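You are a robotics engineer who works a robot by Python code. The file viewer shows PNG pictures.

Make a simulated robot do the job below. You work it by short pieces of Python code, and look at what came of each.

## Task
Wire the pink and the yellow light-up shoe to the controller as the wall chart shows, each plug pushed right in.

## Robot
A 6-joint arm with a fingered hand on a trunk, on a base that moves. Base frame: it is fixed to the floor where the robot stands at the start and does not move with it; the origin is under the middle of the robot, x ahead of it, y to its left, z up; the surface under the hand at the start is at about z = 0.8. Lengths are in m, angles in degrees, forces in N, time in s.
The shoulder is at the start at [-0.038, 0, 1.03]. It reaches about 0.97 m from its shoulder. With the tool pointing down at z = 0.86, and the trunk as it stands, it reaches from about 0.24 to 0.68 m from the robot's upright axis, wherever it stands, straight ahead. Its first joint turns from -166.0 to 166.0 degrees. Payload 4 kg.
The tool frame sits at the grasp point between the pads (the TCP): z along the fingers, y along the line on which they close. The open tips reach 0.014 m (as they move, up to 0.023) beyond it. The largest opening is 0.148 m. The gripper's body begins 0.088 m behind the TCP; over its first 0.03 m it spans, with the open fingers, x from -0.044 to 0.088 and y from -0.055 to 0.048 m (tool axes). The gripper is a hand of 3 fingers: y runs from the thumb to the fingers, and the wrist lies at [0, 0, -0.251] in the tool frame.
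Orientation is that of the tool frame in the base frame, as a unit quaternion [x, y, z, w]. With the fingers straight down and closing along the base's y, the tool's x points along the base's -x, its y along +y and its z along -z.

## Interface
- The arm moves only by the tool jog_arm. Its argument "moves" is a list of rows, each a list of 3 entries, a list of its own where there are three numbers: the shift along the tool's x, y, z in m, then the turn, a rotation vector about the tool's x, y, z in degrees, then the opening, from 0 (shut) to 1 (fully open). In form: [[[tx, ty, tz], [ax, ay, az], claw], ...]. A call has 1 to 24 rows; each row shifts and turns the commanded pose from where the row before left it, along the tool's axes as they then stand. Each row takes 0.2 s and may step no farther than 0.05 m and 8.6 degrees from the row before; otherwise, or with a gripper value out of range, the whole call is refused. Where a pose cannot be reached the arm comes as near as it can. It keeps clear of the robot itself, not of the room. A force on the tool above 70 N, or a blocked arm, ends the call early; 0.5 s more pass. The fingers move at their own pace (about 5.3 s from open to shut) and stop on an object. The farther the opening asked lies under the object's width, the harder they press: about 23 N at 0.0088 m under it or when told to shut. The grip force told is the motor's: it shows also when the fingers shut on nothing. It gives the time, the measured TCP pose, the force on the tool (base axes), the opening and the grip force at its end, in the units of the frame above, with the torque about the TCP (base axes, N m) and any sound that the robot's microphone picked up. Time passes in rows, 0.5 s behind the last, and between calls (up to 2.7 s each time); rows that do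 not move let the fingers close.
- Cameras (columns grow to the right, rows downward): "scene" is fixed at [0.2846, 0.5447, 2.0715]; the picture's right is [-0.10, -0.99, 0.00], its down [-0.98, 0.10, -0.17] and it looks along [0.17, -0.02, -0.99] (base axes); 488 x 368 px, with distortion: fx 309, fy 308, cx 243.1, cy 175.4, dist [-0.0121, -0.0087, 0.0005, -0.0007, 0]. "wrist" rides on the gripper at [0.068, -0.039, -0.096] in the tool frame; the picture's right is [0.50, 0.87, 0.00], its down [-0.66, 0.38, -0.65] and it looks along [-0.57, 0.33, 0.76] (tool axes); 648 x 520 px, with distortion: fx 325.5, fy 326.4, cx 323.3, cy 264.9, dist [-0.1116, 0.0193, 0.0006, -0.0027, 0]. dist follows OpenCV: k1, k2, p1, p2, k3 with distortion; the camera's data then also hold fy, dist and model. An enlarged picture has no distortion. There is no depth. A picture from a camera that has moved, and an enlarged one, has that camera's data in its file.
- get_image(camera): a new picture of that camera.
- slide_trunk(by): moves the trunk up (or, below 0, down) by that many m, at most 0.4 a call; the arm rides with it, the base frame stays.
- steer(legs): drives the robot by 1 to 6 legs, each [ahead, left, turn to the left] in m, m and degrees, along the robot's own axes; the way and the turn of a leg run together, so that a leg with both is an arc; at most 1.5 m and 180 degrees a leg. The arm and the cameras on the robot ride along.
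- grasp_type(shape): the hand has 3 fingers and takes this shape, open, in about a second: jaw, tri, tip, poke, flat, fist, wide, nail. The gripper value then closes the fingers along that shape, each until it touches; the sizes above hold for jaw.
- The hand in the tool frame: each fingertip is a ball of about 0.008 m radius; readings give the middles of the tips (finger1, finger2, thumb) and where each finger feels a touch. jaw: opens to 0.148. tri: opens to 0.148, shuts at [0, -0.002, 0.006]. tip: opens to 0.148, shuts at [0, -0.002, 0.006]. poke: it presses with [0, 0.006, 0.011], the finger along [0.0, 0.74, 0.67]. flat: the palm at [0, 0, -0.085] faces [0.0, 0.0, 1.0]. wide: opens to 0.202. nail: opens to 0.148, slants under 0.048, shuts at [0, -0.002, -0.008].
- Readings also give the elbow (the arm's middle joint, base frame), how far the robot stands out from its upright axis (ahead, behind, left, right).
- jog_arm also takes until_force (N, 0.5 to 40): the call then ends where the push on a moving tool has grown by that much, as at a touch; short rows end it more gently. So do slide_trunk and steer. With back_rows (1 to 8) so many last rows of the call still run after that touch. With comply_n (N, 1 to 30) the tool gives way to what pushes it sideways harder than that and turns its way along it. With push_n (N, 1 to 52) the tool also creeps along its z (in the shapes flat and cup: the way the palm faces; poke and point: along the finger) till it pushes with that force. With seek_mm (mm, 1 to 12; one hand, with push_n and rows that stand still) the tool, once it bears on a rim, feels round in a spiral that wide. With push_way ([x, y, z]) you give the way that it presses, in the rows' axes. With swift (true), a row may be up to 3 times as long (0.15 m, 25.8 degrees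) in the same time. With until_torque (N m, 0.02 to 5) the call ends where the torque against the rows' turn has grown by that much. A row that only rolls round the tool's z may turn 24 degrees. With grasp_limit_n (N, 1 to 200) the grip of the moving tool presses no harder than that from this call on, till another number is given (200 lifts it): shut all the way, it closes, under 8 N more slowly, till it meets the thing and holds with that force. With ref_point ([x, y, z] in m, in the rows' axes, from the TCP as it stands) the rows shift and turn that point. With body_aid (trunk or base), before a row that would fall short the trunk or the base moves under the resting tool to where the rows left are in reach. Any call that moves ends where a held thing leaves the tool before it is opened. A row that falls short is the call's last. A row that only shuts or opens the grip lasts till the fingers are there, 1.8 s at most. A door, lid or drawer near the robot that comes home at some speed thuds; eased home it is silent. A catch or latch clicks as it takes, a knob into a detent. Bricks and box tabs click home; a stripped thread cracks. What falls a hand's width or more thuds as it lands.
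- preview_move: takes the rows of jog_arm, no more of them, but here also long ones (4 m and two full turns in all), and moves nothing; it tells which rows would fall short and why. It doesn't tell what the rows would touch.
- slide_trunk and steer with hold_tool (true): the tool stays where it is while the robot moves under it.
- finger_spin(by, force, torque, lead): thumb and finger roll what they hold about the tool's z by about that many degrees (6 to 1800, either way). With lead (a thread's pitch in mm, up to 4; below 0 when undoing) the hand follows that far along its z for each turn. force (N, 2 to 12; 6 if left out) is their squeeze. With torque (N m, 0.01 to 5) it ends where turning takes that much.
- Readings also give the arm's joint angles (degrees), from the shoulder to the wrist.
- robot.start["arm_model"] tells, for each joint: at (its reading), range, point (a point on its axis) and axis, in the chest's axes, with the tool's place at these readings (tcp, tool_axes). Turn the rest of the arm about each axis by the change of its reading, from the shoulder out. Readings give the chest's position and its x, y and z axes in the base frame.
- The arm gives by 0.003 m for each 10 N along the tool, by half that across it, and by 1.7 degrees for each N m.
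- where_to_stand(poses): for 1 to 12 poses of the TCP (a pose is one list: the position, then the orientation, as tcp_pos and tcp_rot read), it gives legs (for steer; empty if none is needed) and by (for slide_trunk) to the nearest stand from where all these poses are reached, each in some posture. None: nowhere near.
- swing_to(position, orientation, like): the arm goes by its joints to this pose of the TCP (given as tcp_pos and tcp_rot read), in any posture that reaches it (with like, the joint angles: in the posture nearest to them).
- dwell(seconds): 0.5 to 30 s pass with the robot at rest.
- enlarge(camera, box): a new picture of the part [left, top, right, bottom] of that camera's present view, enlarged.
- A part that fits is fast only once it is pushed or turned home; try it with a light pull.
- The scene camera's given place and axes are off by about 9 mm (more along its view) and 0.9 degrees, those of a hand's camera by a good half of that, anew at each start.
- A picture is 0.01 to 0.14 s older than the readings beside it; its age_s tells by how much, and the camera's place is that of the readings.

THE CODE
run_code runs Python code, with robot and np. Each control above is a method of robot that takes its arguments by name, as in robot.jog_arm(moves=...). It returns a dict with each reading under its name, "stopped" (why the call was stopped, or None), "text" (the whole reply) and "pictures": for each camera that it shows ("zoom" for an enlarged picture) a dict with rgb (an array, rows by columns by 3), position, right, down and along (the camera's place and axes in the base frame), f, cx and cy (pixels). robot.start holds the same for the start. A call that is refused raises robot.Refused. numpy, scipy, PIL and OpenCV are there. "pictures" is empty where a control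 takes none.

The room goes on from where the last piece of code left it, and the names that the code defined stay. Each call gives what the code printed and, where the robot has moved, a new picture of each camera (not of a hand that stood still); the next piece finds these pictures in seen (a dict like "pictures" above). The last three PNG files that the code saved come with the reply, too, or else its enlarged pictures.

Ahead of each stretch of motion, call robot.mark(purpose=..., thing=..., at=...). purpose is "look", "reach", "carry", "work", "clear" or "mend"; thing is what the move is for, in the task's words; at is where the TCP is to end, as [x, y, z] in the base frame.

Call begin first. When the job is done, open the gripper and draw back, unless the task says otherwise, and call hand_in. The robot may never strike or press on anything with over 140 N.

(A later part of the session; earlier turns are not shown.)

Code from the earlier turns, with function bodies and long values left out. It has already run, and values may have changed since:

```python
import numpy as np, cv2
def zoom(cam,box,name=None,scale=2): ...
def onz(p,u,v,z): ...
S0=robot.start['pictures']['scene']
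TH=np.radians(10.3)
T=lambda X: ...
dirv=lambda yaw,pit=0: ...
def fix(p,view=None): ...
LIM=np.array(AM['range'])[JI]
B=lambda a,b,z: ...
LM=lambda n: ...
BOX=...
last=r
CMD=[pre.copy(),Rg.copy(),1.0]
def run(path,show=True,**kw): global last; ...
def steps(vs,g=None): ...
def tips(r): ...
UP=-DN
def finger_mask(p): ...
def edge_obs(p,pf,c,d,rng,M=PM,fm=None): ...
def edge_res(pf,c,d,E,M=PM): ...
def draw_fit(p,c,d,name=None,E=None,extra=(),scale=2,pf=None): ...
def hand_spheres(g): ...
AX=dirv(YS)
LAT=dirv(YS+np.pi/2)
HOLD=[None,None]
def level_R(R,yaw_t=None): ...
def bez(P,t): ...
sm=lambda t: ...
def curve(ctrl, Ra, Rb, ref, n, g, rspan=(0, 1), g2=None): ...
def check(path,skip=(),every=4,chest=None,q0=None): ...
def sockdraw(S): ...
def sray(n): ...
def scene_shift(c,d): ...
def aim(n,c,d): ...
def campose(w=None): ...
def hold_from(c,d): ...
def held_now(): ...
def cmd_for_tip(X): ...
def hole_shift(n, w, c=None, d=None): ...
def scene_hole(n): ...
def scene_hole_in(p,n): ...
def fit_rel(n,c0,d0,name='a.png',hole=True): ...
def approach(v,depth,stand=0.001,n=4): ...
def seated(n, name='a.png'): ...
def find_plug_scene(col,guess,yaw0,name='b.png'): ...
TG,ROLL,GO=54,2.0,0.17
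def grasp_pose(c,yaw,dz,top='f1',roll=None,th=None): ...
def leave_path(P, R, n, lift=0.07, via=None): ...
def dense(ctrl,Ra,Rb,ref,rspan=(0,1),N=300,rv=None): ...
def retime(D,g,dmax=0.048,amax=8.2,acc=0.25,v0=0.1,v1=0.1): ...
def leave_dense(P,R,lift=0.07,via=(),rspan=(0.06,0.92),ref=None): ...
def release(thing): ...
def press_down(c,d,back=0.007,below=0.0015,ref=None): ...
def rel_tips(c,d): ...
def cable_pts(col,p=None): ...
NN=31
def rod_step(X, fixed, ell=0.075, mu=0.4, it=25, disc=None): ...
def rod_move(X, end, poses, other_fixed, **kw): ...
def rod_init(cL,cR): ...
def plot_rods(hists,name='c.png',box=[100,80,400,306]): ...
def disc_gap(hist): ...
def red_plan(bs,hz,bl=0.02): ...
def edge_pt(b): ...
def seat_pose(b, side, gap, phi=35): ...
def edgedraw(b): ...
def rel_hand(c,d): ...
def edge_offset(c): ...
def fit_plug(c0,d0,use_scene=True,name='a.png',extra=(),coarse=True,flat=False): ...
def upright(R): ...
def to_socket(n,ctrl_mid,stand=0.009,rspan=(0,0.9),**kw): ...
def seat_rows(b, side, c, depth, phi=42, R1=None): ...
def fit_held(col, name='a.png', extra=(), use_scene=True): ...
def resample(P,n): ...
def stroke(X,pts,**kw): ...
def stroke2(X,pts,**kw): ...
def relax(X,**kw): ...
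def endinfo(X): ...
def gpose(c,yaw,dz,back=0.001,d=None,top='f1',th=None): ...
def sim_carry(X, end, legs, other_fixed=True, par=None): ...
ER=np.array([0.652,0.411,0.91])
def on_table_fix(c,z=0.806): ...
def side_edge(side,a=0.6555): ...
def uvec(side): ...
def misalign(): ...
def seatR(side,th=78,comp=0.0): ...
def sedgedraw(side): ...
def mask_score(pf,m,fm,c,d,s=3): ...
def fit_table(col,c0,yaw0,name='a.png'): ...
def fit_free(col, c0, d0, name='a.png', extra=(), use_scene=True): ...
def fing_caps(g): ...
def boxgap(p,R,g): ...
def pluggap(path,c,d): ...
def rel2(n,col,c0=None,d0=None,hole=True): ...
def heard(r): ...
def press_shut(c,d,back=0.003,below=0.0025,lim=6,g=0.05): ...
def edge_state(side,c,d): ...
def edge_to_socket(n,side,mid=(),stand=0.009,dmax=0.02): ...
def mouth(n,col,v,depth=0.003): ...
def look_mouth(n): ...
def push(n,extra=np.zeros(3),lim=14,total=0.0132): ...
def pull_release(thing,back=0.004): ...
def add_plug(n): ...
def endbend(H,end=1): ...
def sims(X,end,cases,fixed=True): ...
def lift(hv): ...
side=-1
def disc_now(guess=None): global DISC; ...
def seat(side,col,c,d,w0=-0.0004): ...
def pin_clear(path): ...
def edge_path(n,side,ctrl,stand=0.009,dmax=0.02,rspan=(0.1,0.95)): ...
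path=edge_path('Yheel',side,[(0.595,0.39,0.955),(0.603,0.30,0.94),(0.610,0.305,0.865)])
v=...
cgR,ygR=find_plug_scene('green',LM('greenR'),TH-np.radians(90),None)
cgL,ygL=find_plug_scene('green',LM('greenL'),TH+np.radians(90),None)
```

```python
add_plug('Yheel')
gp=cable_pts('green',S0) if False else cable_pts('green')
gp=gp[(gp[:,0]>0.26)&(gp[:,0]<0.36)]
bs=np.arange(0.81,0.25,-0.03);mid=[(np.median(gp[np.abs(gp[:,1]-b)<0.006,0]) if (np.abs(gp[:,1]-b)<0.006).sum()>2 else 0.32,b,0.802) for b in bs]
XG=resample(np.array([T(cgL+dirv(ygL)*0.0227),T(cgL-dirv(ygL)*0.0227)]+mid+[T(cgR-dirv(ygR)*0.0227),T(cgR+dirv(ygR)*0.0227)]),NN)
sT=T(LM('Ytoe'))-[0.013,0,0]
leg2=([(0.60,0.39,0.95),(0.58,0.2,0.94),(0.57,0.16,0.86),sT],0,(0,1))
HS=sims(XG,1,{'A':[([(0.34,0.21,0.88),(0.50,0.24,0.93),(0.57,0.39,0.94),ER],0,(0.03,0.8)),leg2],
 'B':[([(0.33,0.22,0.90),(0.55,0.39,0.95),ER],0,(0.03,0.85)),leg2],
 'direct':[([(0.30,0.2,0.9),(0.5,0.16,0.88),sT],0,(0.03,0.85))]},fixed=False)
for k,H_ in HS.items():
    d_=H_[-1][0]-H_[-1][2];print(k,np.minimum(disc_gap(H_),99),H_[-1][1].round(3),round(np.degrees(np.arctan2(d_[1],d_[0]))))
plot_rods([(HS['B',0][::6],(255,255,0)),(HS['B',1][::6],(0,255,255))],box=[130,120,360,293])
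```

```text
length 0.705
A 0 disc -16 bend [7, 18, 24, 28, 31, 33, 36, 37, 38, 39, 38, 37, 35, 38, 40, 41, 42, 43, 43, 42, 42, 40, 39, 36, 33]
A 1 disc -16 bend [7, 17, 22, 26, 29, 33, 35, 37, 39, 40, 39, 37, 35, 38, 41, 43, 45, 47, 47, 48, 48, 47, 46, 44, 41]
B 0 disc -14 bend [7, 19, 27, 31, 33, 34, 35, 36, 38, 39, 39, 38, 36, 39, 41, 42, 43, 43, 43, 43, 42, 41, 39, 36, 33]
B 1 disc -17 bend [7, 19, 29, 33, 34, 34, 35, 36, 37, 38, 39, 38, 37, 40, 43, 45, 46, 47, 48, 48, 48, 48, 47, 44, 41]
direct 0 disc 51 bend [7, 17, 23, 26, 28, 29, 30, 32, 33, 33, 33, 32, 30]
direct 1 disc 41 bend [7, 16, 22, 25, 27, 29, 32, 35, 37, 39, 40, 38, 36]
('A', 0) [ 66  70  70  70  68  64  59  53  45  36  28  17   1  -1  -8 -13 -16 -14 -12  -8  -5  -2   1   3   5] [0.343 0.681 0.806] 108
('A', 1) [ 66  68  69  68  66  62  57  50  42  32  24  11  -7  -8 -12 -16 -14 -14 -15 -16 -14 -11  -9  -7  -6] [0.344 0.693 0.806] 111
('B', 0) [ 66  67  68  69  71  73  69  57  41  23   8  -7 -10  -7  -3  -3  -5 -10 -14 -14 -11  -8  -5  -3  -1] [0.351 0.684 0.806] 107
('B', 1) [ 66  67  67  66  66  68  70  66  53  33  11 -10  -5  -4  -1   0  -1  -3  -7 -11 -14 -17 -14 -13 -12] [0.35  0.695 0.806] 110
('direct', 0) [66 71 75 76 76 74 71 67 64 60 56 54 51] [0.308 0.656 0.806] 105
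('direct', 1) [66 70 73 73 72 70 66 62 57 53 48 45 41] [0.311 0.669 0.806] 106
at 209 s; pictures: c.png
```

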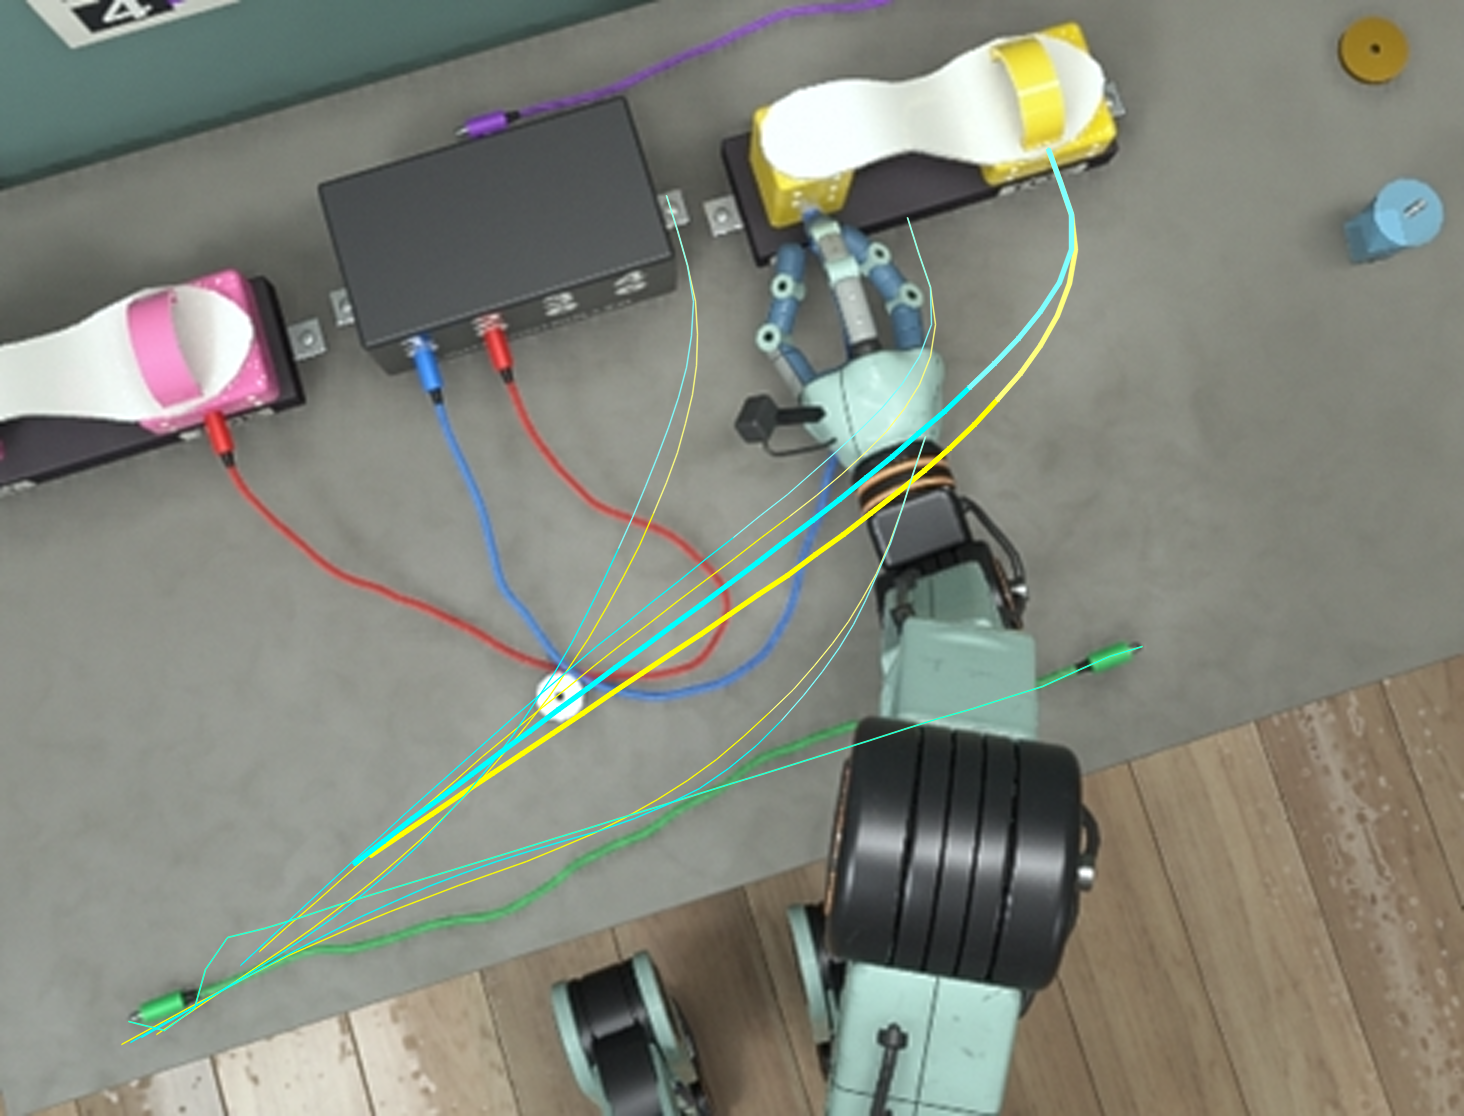

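```python
pf_=fix(zoom('scene',[100,80,400,306]))
mid=[T(onz(pf_,u/2,v/2,0.802)) for u,v in [(225,627),(258,614),(305,608),(365,590),(395,568),(440,547),(490,517),(530,502),(580,494),(625,478)]]
XG=resample(np.array([T(cgL+dirv(ygL)*0.0227),T(cgL-dirv(ygL)*0.0227)]+mid+[T(cgR-dirv(ygR)*0.0227),T(cgR+dirv(ygR)*0.0227)]),NN)
HS=sims(XG,1,{'b%.2f'%bb:[([(0.34,bb,0.87),(0.55,bb+0.03,0.92),(0.55,0.39,0.94),ER],0,(0.1,0.8)),leg2] for bb in (0.14,0.08,0.02)},fixed=False)
for k,H_ in HS.items():
    d_=H_[-1][0]-H_[-1][2];print(k,np.minimum(disc_gap(H_),99),H_[-1][1].round(3),round(np.degrees(np.arctan2(d_[1],d_[0]))),'min a %.3f'%min(X[:,0].min() for X in H_))
plot_rods([(HS['b0.08',0][::6],(255,255,0)),(HS['b0.08',1][::6],(0,255,255))],box=[130,120,360,293])
```

```text
length 0.689
b0.14 0 disc 7 bend [3, 16, 22, 26, 29, 32, 34, 36, 37, 37, 37, 36, 34, 37, 38, 39, 40, 41, 42, 42, 41, 40, 38, 35, 32]
b0.14 1 disc 5 bend [3, 15, 20, 24, 27, 30, 33, 35, 36, 37, 36, 35, 33, 37, 38, 39, 41, 43, 45, 46, 46, 46, 45, 43, 40]
b0.08 0 disc 26 bend [3, 14, 20, 25, 29, 32, 34, 36, 36, 37, 37, 36, 34, 38, 39, 39, 39, 39, 40, 40, 40, 39, 37, 35, 32]
b0.08 1 disc 21 bend [3, 13, 19, 23, 27, 31, 34, 35, 36, 36, 36, 35, 33, 38, 39, 39, 39, 39, 41, 42, 44, 44, 43, 42, 39]
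b0.02 0 disc 43 bend [3, 13, 19, 24, 28, 32, 35, 36, 37, 37, 37, 37, 35, 38, 39, 39, 39, 38, 38, 38, 38, 37, 36, 34, 31]
b0.02 1 disc 39 bend [3, 12, 17, 22, 27, 31, 34, 36, 36, 37, 37, 36, 34, 40, 42, 41, 40, 39, 39, 38, 39, 40, 40, 39, 37]
('b0.14', 0) [79 78 76 73 71 70 69 68 67 66 65 59 43 42 40 32 21 12  8  7  8 10 12 14 16] [0.33  0.675 0.806] 109 min a 0.285
('b0.14', 1) [79 79 76 74 72 71 70 70 70 69 68 62 45 44 43 38 29 18 11  7  5  5  6  6  7] [0.329 0.686 0.806] 112 min a 0.285
('b0.08', 0) [79 79 77 74 72 72 72 73 74 76 78 80 73 73 73 72 65 53 41 32 27 26 26 27 28] [0.318 0.669 0.806] 110 min a 0.285
('b0.08', 1) [79 79 77 74 73 72 72 72 73 73 74 76 72 72 72 72 70 63 51 39 31 26 23 22 21] [0.317 0.679 0.806] 111 min a 0.285
('b0.02', 0) [79 80 78 75 74 74 74 75 76 80 87 93 95 95 96 96 96 94 84 71 59 51 46 44 43] [0.306 0.661 0.806] 109 min a 0.285
('b0.02', 1) [79 80 78 75 74 73 73 74 74 74 74 76 79 80 81 81 82 83 83 80 68 57 49 43 39] [0.307 0.67  0.806] 109 min a 0.285
at 209 s; pictures: c.png
```

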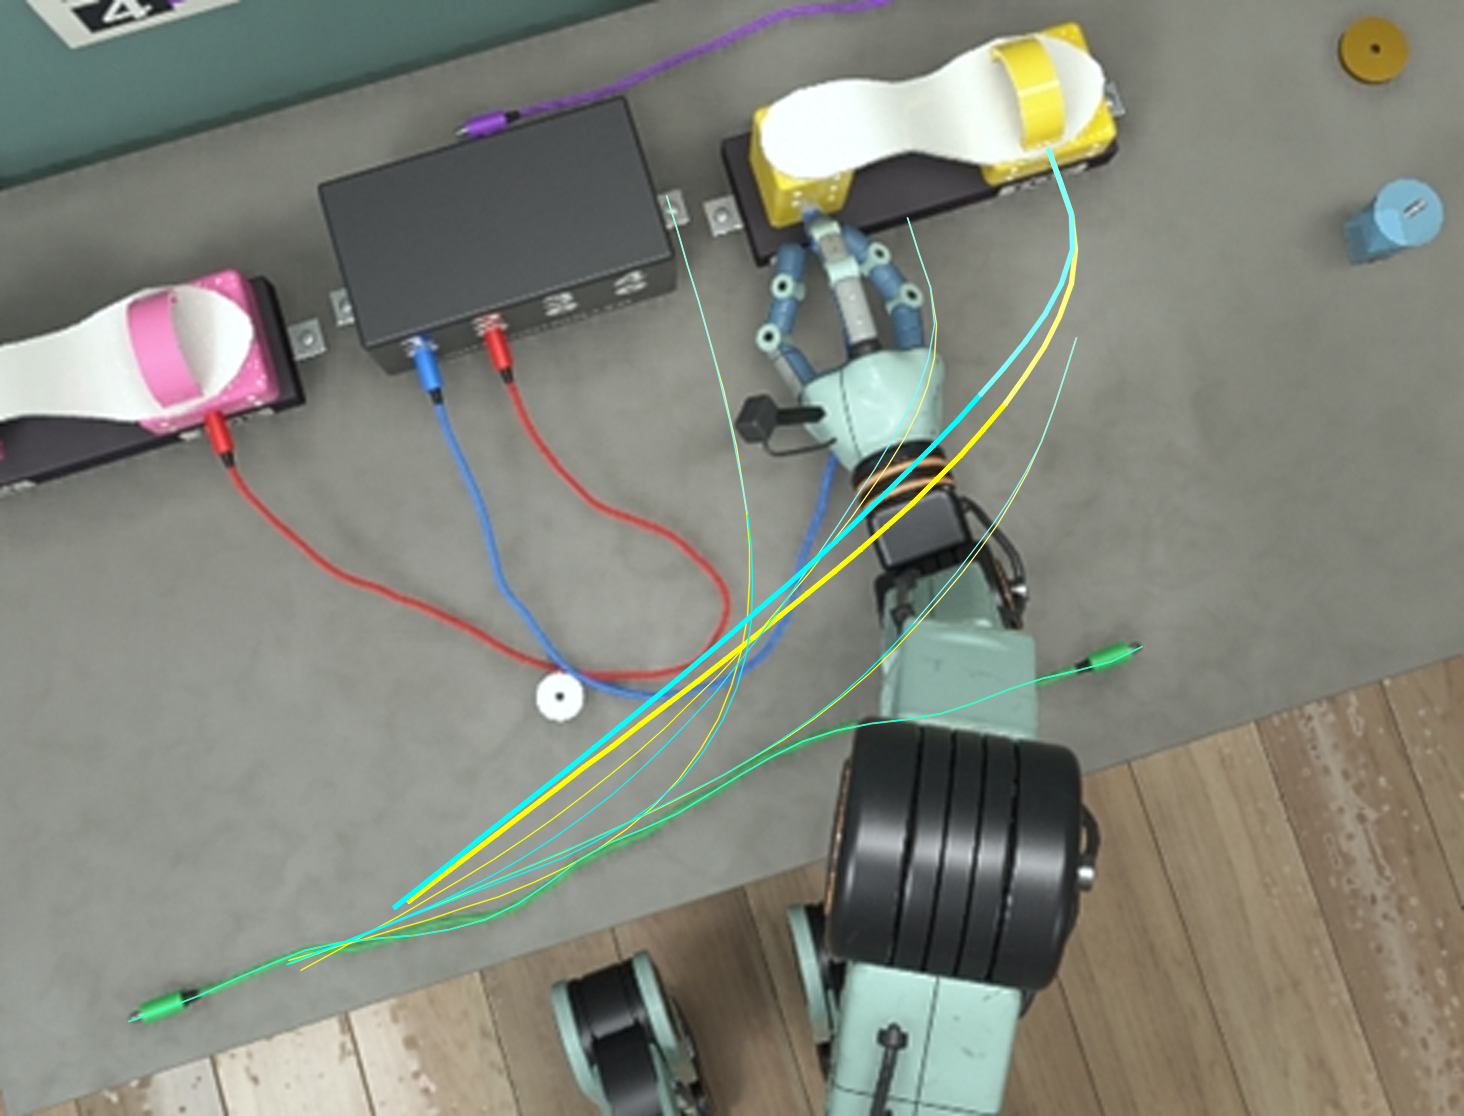

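```python
P,R=gpose(cgR,ygR,0.013,back=0.002)
D=leave_dense(P,R,lift=0.045,rspan=(0.04,0.9));path=retime(D,GO,dmax=0.045);Q=check(path,skip=('in_Yheel',))
if np.minimum(Q-LIM[:,0],LIM[:,1]-Q).min()>4:
    robot.mark(purpose='reach',thing='green lead, right plug',at=[float(x) for x in path[-1][0]-UP*0.013])
    r=run(path,show=False)
    c,d=fit_table('green',cgR,ygR)
    seated('Yheel',None);disc_now()
```

```text
rows 17 step 0.031 8.0 ikerr 0.0 margin [136.  77.   6.  85.  47. 101.] min|J5| 53 max dq 11 end [ 14.  27. 138.  74. -54.  57.] clear (0.0069, 'tip2', 'Yplinth') at row 0
stopped: None | T [0.3247 0.2211 0.8302] err mm [ 0.8 -0.7 -0.6] deg [0.46 0.23 0.11] F [-0.5  1.   0.5]
wrist: c [0.3236 0.2192 0.8074] yaw -86.9 pitch 0.1 tip [0.3249 0.1962 0.8074] inl 196
both : c [0.3236 0.2192 0.8074] yaw -86.9 pitch 0.1 tip [0.3249 0.1962 0.8074] inl 196 scene shift [ 0.0007 -0.0001]
tips rel plug mm (fwd,left,up) [array([14.7,  0.7, 37.5]), array([ -2.7, -16.6,  10.5]), array([-1.8, 19.4, 11.7])]
touch rel plug []
Yheel gap mm -0.2 yaw 0.4 lat -0.0 inl 95
disc [0.4034 0.564  0.8071] r px 37.3 fill 0.94 moved mm 29.3
at 212 s; pictures: scene, wrist, a.png
```

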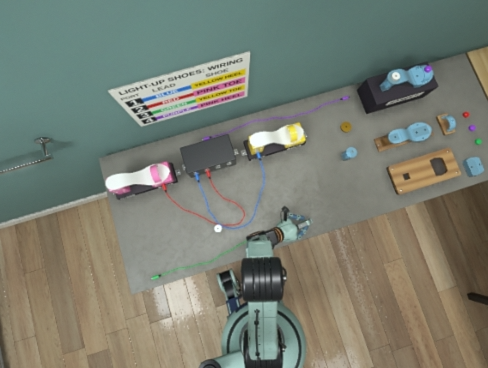

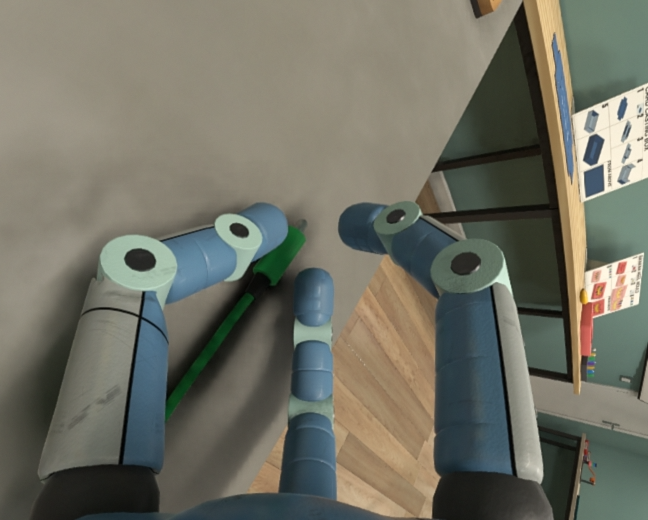

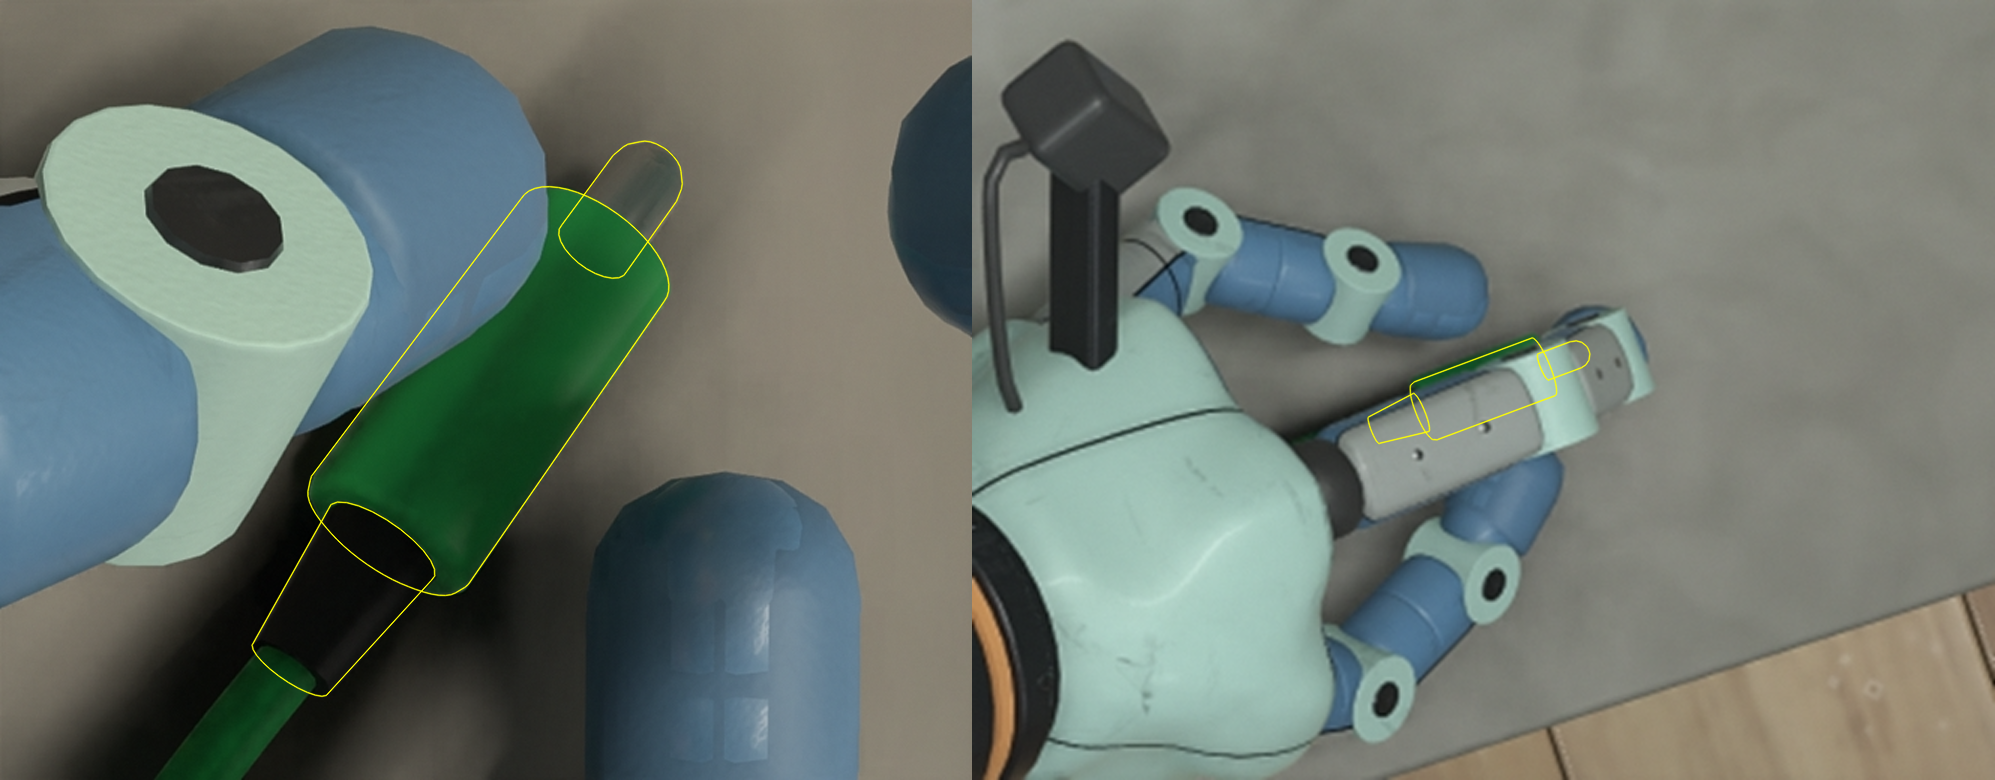

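```python
press_shut(c,d,back=0.001,below=0.002)
c,d=fit_table('green',c,np.arctan2(d[1],d[0]),name=None);rel_hand(c,d);hold_from(c,d)
robot.mark(purpose='carry',thing='green lead, right plug, to the yellow toe by way of the controller edge',at=[float(x) for x in LM('Ytoe')-AX*0.02])
r=lift(-LAT*0.012+AX*0.002)
c,d=fit_free('green',*held_now())
side=-1;Rb=seatR(side,76,0)
c0=CMD[0]+CMD[1]@HOLD[0];c1=side_edge(side,0.649)+uvec(side)*0.016
D=dense([c0,B(0.34,0.06,0.87),B(0.53,0.02,0.915),B(0.56,0.25,0.94),c1+uvec(side)*0.012+UP*0.004-AX*0.07,c1],CMD[1],Rb,HOLD[0],rspan=(0.1,0.9))
path=retime(D,CMD[2],dmax=0.035,amax=6.8,acc=0.2,v0=0.25)
Q=check(path,skip=('table',));print(pin_clear(path),min(T(p)[1] for p,_,_ in path))
```

```text
move [-0.0011  0.0002 -0.0163] turn -0.2
stopped: None | T [0.3254 0.2236 0.8161] err mm [2.7 1.7 1.6] deg [ 0.12 -0.17  0.34] F [1.3 0.8 4.2]
0.013 6.2 [1.3041 0.1289 6.31  ] [[0.0052, 0.0033, 0.0032], [-0.009, 0.0086, 0.0048], [0.0002, -0.0123, 0.0051]] [[0.3254 0.2176 0.8196]
 [0.3138 0.2208 0.8101]
 [0.3365 0.2231 0.8087]]
wrist: c [0.3261 0.2184 0.8067] yaw -85.0 pitch 0.3 tip [0.328  0.1955 0.8068] inl 158
both : c [0.3261 0.2184 0.8067] yaw -85.0 pitch 0.3 tip [0.3281 0.1955 0.8068] inl 154 scene shift [-0.0007  0.0004]
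tips rel plug mm (fwd,left,up) [array([ 1.9,  0.2, 12.7]), array([ -2.2, -11.1,   3.3]), array([-2.6, 11.7,  1.9])]
touch rel plug [array([ 0.2, -0.8,  6.6]), array([-1.7, -5.5,  0.9]), array([-0.7,  6.9, -2.3])]
tips [array([ 1.9,  0.9, 12.7]), array([ -2.2, -10.9,   3.9]), array([-2.6, 11.8,  1.2])] touch [array([ 0.2, -0.4,  6.6]), array([-1.7, -5.5,  1.2]), array([-0.7,  6.8, -2.7])] tcp [-4.   1.2  9.2] lean 57.7
stopped: None | T [0.325  0.2106 0.8438] err mm [ 0.2  0.6 -1.7] deg [ 0.37 -0.04  0.24] F [ 0.2 -0.  -0.8]
0.0126 2.6 [[0.0074, 0.0046, 0.0038], [-0.0108, 0.0079, 0.006], [-0.0002, -0.0142, 0.0053]]
wrist: c [0.3274 0.2063 0.8332] yaw -87.3 pitch 1.5 tip [0.3285 0.1833 0.8338] inl 162
both : c [0.3274 0.2063 0.8332] yaw -87.3 pitch 1.5 tip [0.3285 0.1833 0.8338] inl 157 scene shift [ 0.0006 -0.0002]
tips [array([ 4. ,  0.2, 16.6]), array([ -1.9, -11.8,   3.6]), array([-3.7, 12.7,  2.5])] touch [None, array([-2. , -4.7,  2.4]), array([-4.2,  6.5,  1.7])] tcp [-4.   0.4 11.5] lean 56.4
rows 22 step 0.035 6.7 ikerr 0.0 margin [128.  85.  10.  90.  45.  48.] min|J5| 29 max dq 15 end [ 21.  33. 117. -36. -66. 123.] clear (0.0123, 'tip1', 'ctrl') at row 21
[30, 34, 40, 49, 60, 73, 84, 92, 99, 105, 107, 94, 83, 74, 62, 47, 32, 23, 26, 16, 13, 12] 0.10962056628233487
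at 216 s; pictures: scene, wrist, a.png
```

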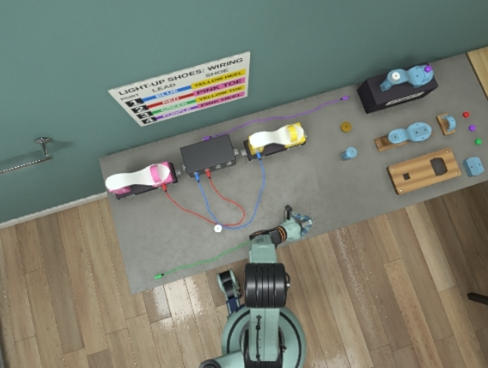

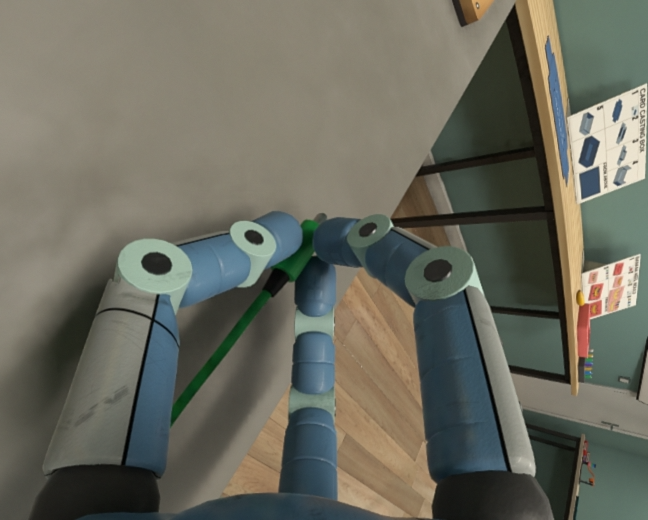

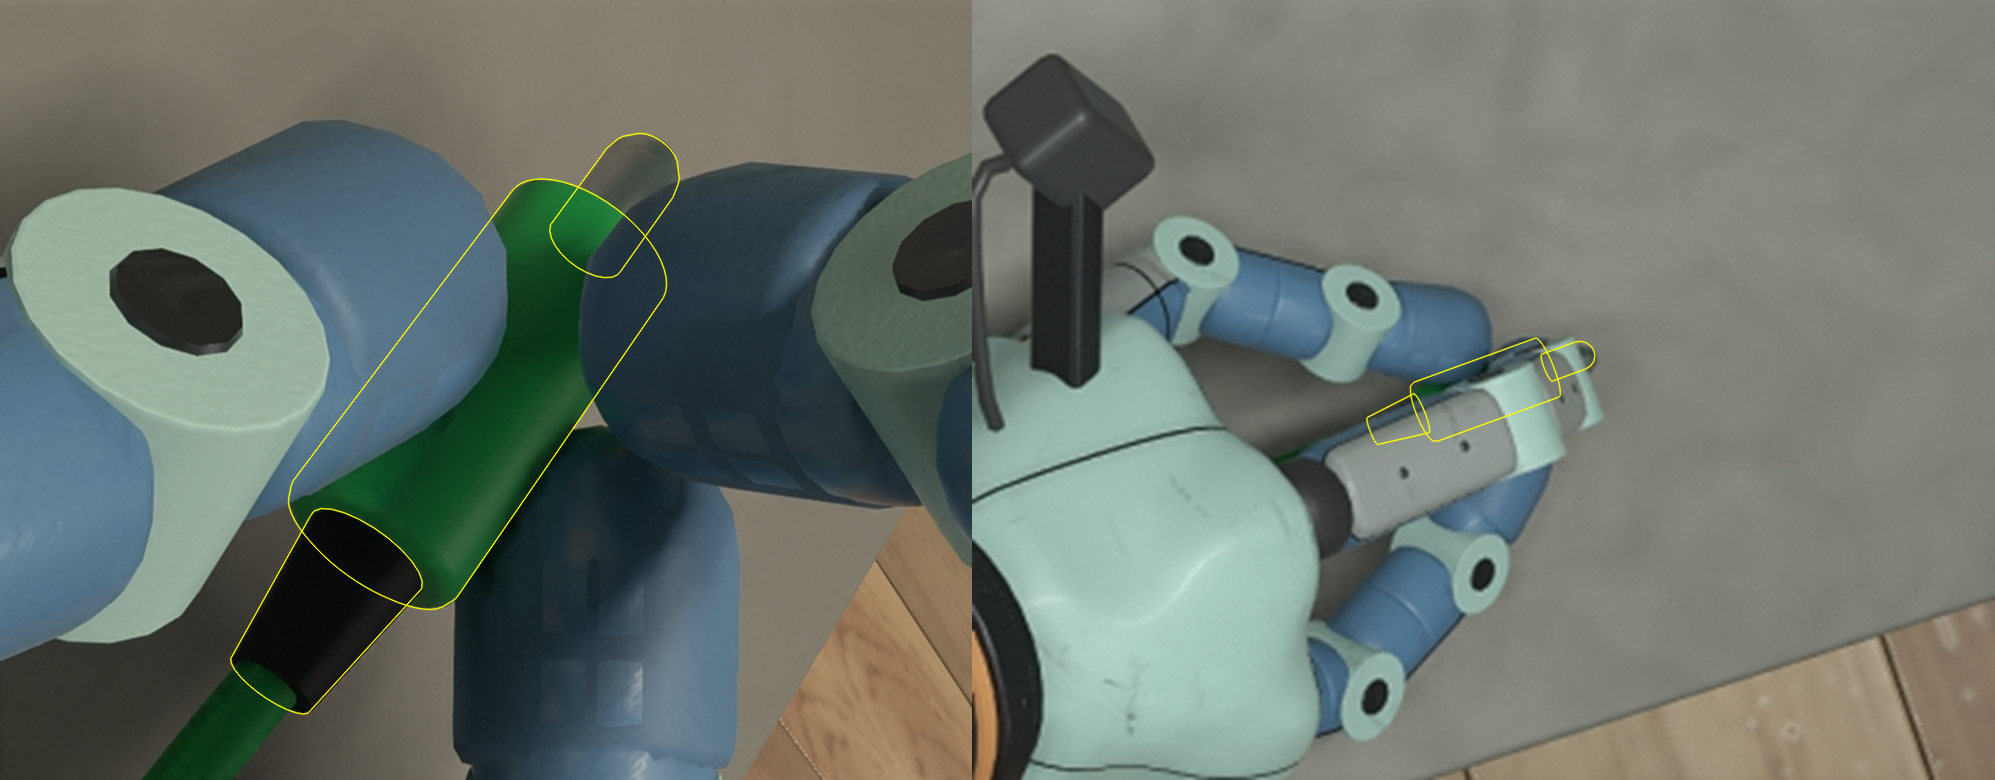

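```python
r=run(path,show=False);print(r['grip_width'],r['finger_force'],r['fingertips'])
if not r['stopped']: c,d=fit_free('green',*held_now(),extra=sedgedraw(side));edge_state(side,c,d)
disc_now()
```

```text
stopped: None | T [0.6415 0.3974 0.9247] err mm [ 0.  -0.2  1.4] deg [ 0.45  0.14 -0.02] F [-0.1 -0.1 -0.4]
0.0105 2.4 [[0.0069, 0.0041, 0.0043], [-0.0108, 0.0079, 0.006], [0.0005, -0.0123, 0.0048]]
wrist: c [0.6518 0.4053 0.9175] yaw -13.7 pitch 15.2 tip [0.6733 0.4    0.9236] inl 135
both : c [0.6517 0.4053 0.9176] yaw -13.7 pitch 15.2 tip [0.6733 0.4    0.9236] inl 133 scene shift [-0.0001  0.0002]
tips [array([ 3.8,  1.1, 16.1]), array([ -2.7, -11.1,   4.3]), array([-3.1, 12.1,  4.2])] touch [None, array([-2. , -5.4,  2.3]), array([-2.6,  5.7,  1.2])] tcp [-4.2  1.4 11.9] lean 55.7
pinch a 0.6490 u 14.9 w -1.5 | tilt u 20.5 w -1.2 | tips (u,w) [(np.float64(32.4), np.float64(-1.8)), (np.float64(18.5), np.float64(9.8)), (np.float64(19.4), np.float64(-13.3))]
disc [0.4034 0.564  0.8071] r px 37.3 fill 0.94 moved mm 29.3
at 221 s; pictures: scene, wrist, a.png
```

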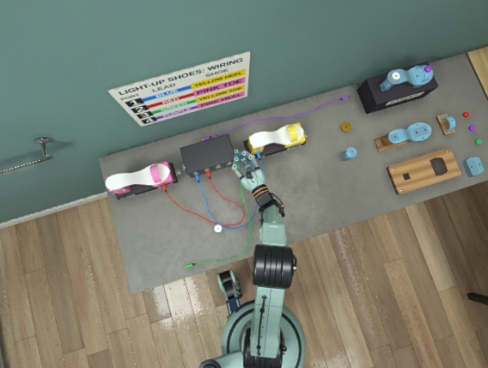

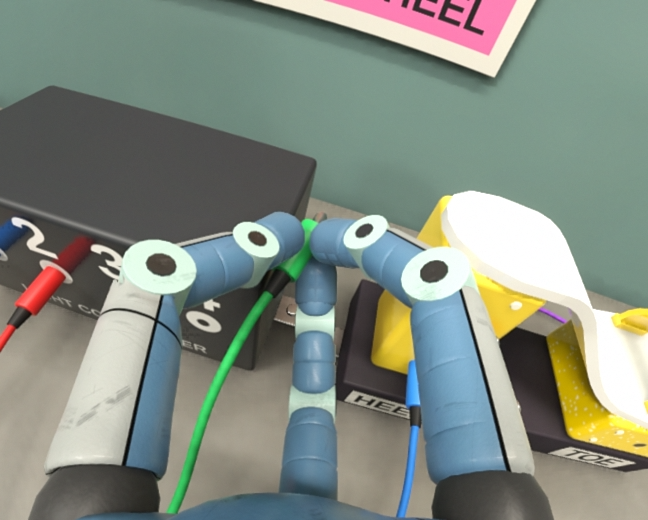

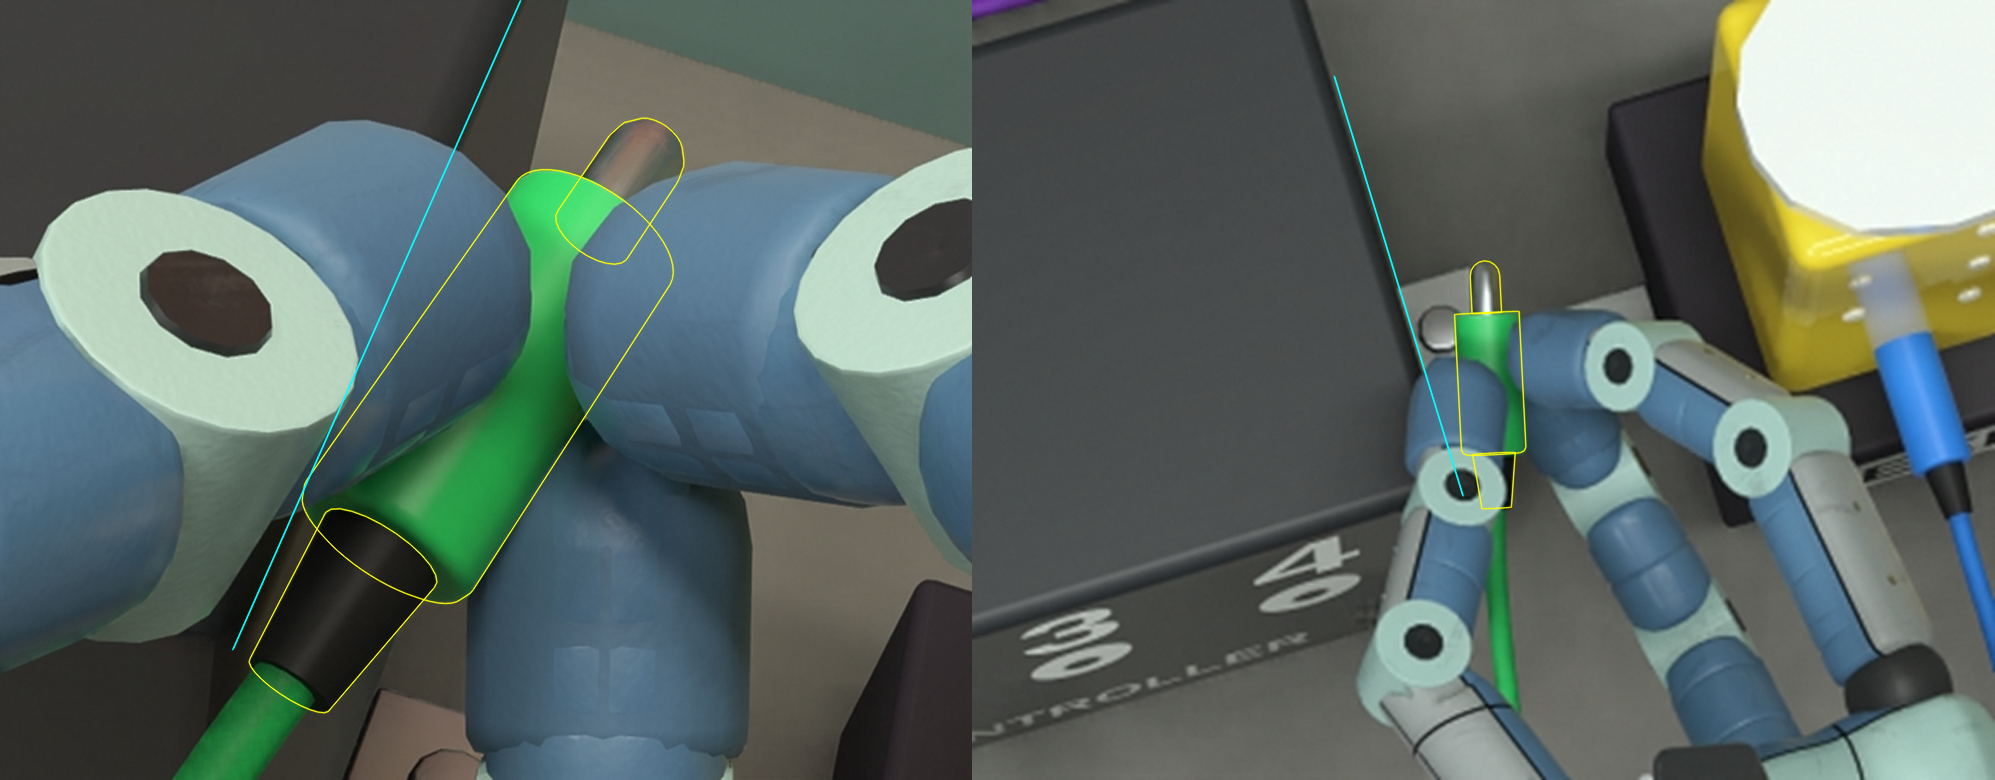

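```python
c,d=seat(side,'green',c,d,-0.0007)
path=edge_path('Ytoe',side,[(0.575,0.40,0.95),(0.57,0.22,0.94),(0.585,0.155,0.875)],dmax=0.03);print(T(CMD[0]))
```

```text
pinch a 0.6490 u 14.9 w -1.5 | tilt u 20.5 w -1.2 | tips (u,w) [(np.float64(32.4), np.float64(-1.8)), (np.float64(18.5), np.float64(9.8)), (np.float64(19.4), np.float64(-13.3))]
stopped: None | T [0.6424 0.4053 0.9184] err mm [2.3 1.3 2.5] deg [ 0.48 -0.02 -0.05] F [ 1.5 -1.9  2.4]
stopped: None | T [0.642  0.411  0.9101] err mm [2.  0.3 0.9] deg [ 0.32 -0.05 -0.03] F [ 0.1 -2.7  1. ]
0.0123 1.7 [[0.0106, 0.0068, 0.0061], [-0.0111, 0.0067, 0.0063], [0.0005, -0.0123, 0.0048]]
wrist: c [0.6501 0.41   0.909 ] yaw 0.0 pitch -0.2 tip [0.6731 0.41   0.9089] inl 146
both : c [0.6502 0.41   0.9089] yaw 0.0 pitch -0.1 tip [0.6732 0.41   0.9088] inl 145 scene shift [0.0011 0.0007]
tips [array([-0.5,  0.5, 11.5]), array([ -4.8, -10.3,  -6.8]), array([-6.2, 12. , -5.9])] touch [array([-0.5, -0.1,  5.7]), array([-4.4, -4.3, -4.1]), array([-6.6,  5.4, -2.3])] tcp [-9.5  1.   0.8] lean 76.1
pinch a 0.6447 u 6.5 w 1.3 | tilt u 0.1 w 0.2 | tips (u,w) [(np.float64(18.1), np.float64(1.3)), (np.float64(-0.7), np.float64(11.3)), (np.float64(1.1), np.float64(-10.9))]
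rows 14 step 0.028 6.0 ikerr 0.0 margin [120.  71.  25. 113.  47.  50.] min|J5| 64 max dq 5 end [ 43.  47. 100. -51. -64.  85.] clear (0.008, 'tip1', 'ctrl') at row 0
pin [0, 0, 3, 12, 25, 20, 20, 29, 35, 40, 41, 33, 26, 20, 14, 9, 7]
[0.6401 0.4107 0.9092]
at 225 s; pictures: scene, wrist, a.png
```

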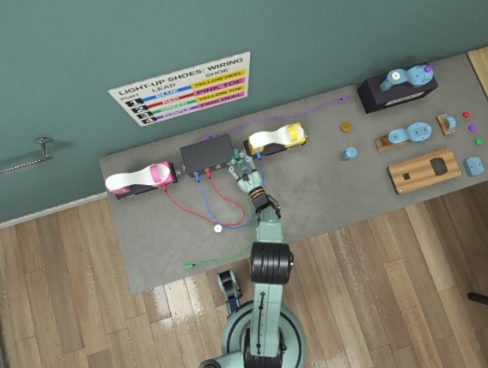

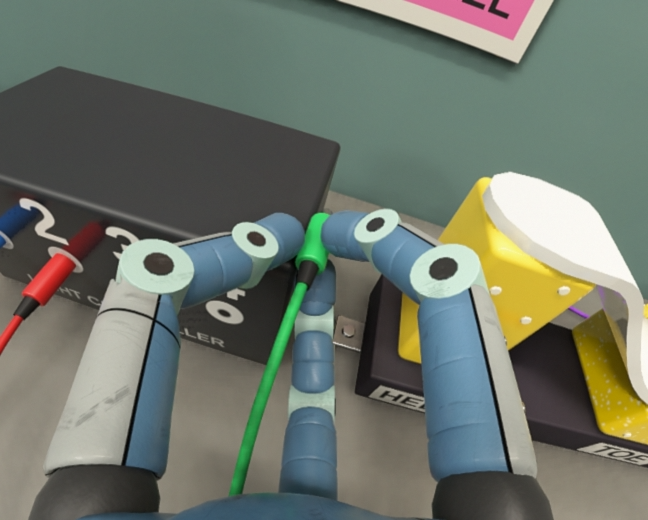

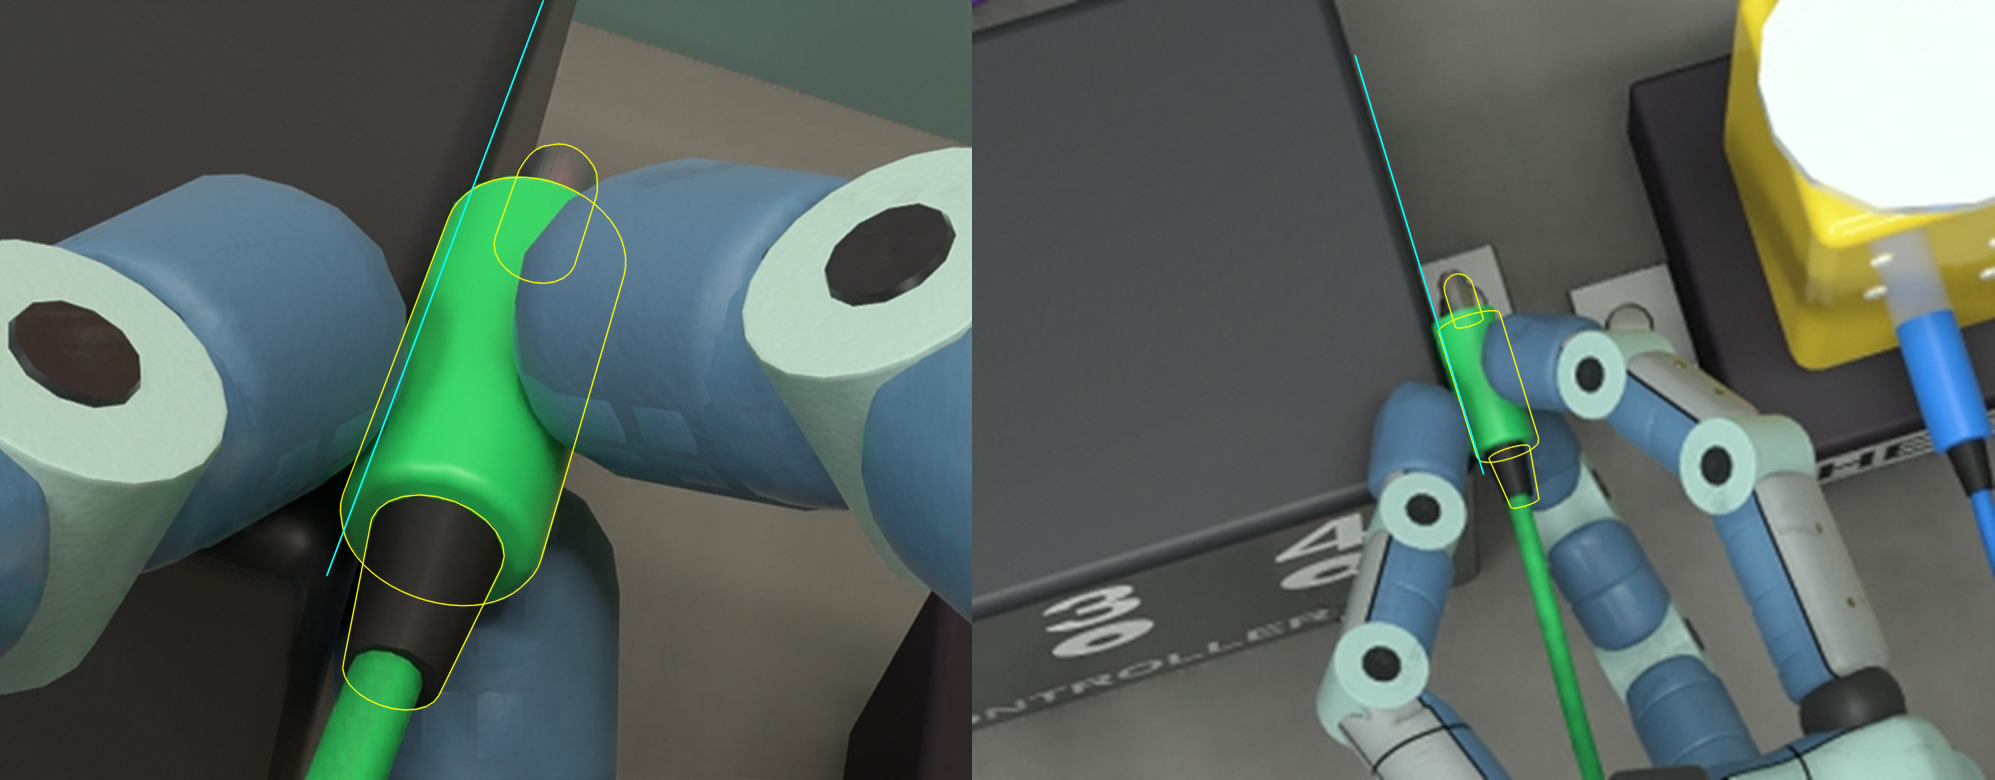

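```python
r=run(path,show=False,grasp_limit_n=7);print(r['grip_width'],r['finger_force'],r['fingertips'])
if not r['stopped']: v,c,d=rel2('Ytoe','green')
disc_now()
```

```text
stopped: None | T [0.5987 0.1622 0.8576] err mm [2.6 0.4 1.3] deg [ 0.34 -0.19  0.19] F [ 0.4 -0.7  0.5]
0.0105 5.1 [[0.0106, 0.0068, 0.0061], [-0.0099, 0.0066, 0.0056], [0.0002, -0.0107, 0.005]]
wrist: c [0.6084 0.162  0.8551] yaw -0.5 pitch -2.9 tip [0.6314 0.1618 0.8539] inl 116
tips [array([-0.9,  0.3, 11.9]), array([-4.5, -9.8, -5.6]), array([-5.4, 10.3, -5.3])] touch [array([-0.5, -0.4,  5.6]), array([-4.5, -5.5, -3.9]), array([-6.2,  5.9, -2.5])] tcp [-9.2  0.8  0.7] lean 79.3
whole [-0.2  0.3 -0.7] socket-tip mm [ 6.1 -0.7  0.5] yaw -0.7 pitch -2.9
disc [0.4034 0.564  0.8071] r px 37.3 fill 0.94 moved mm 29.3
at 229 s; pictures: scene, wrist, a.png
```

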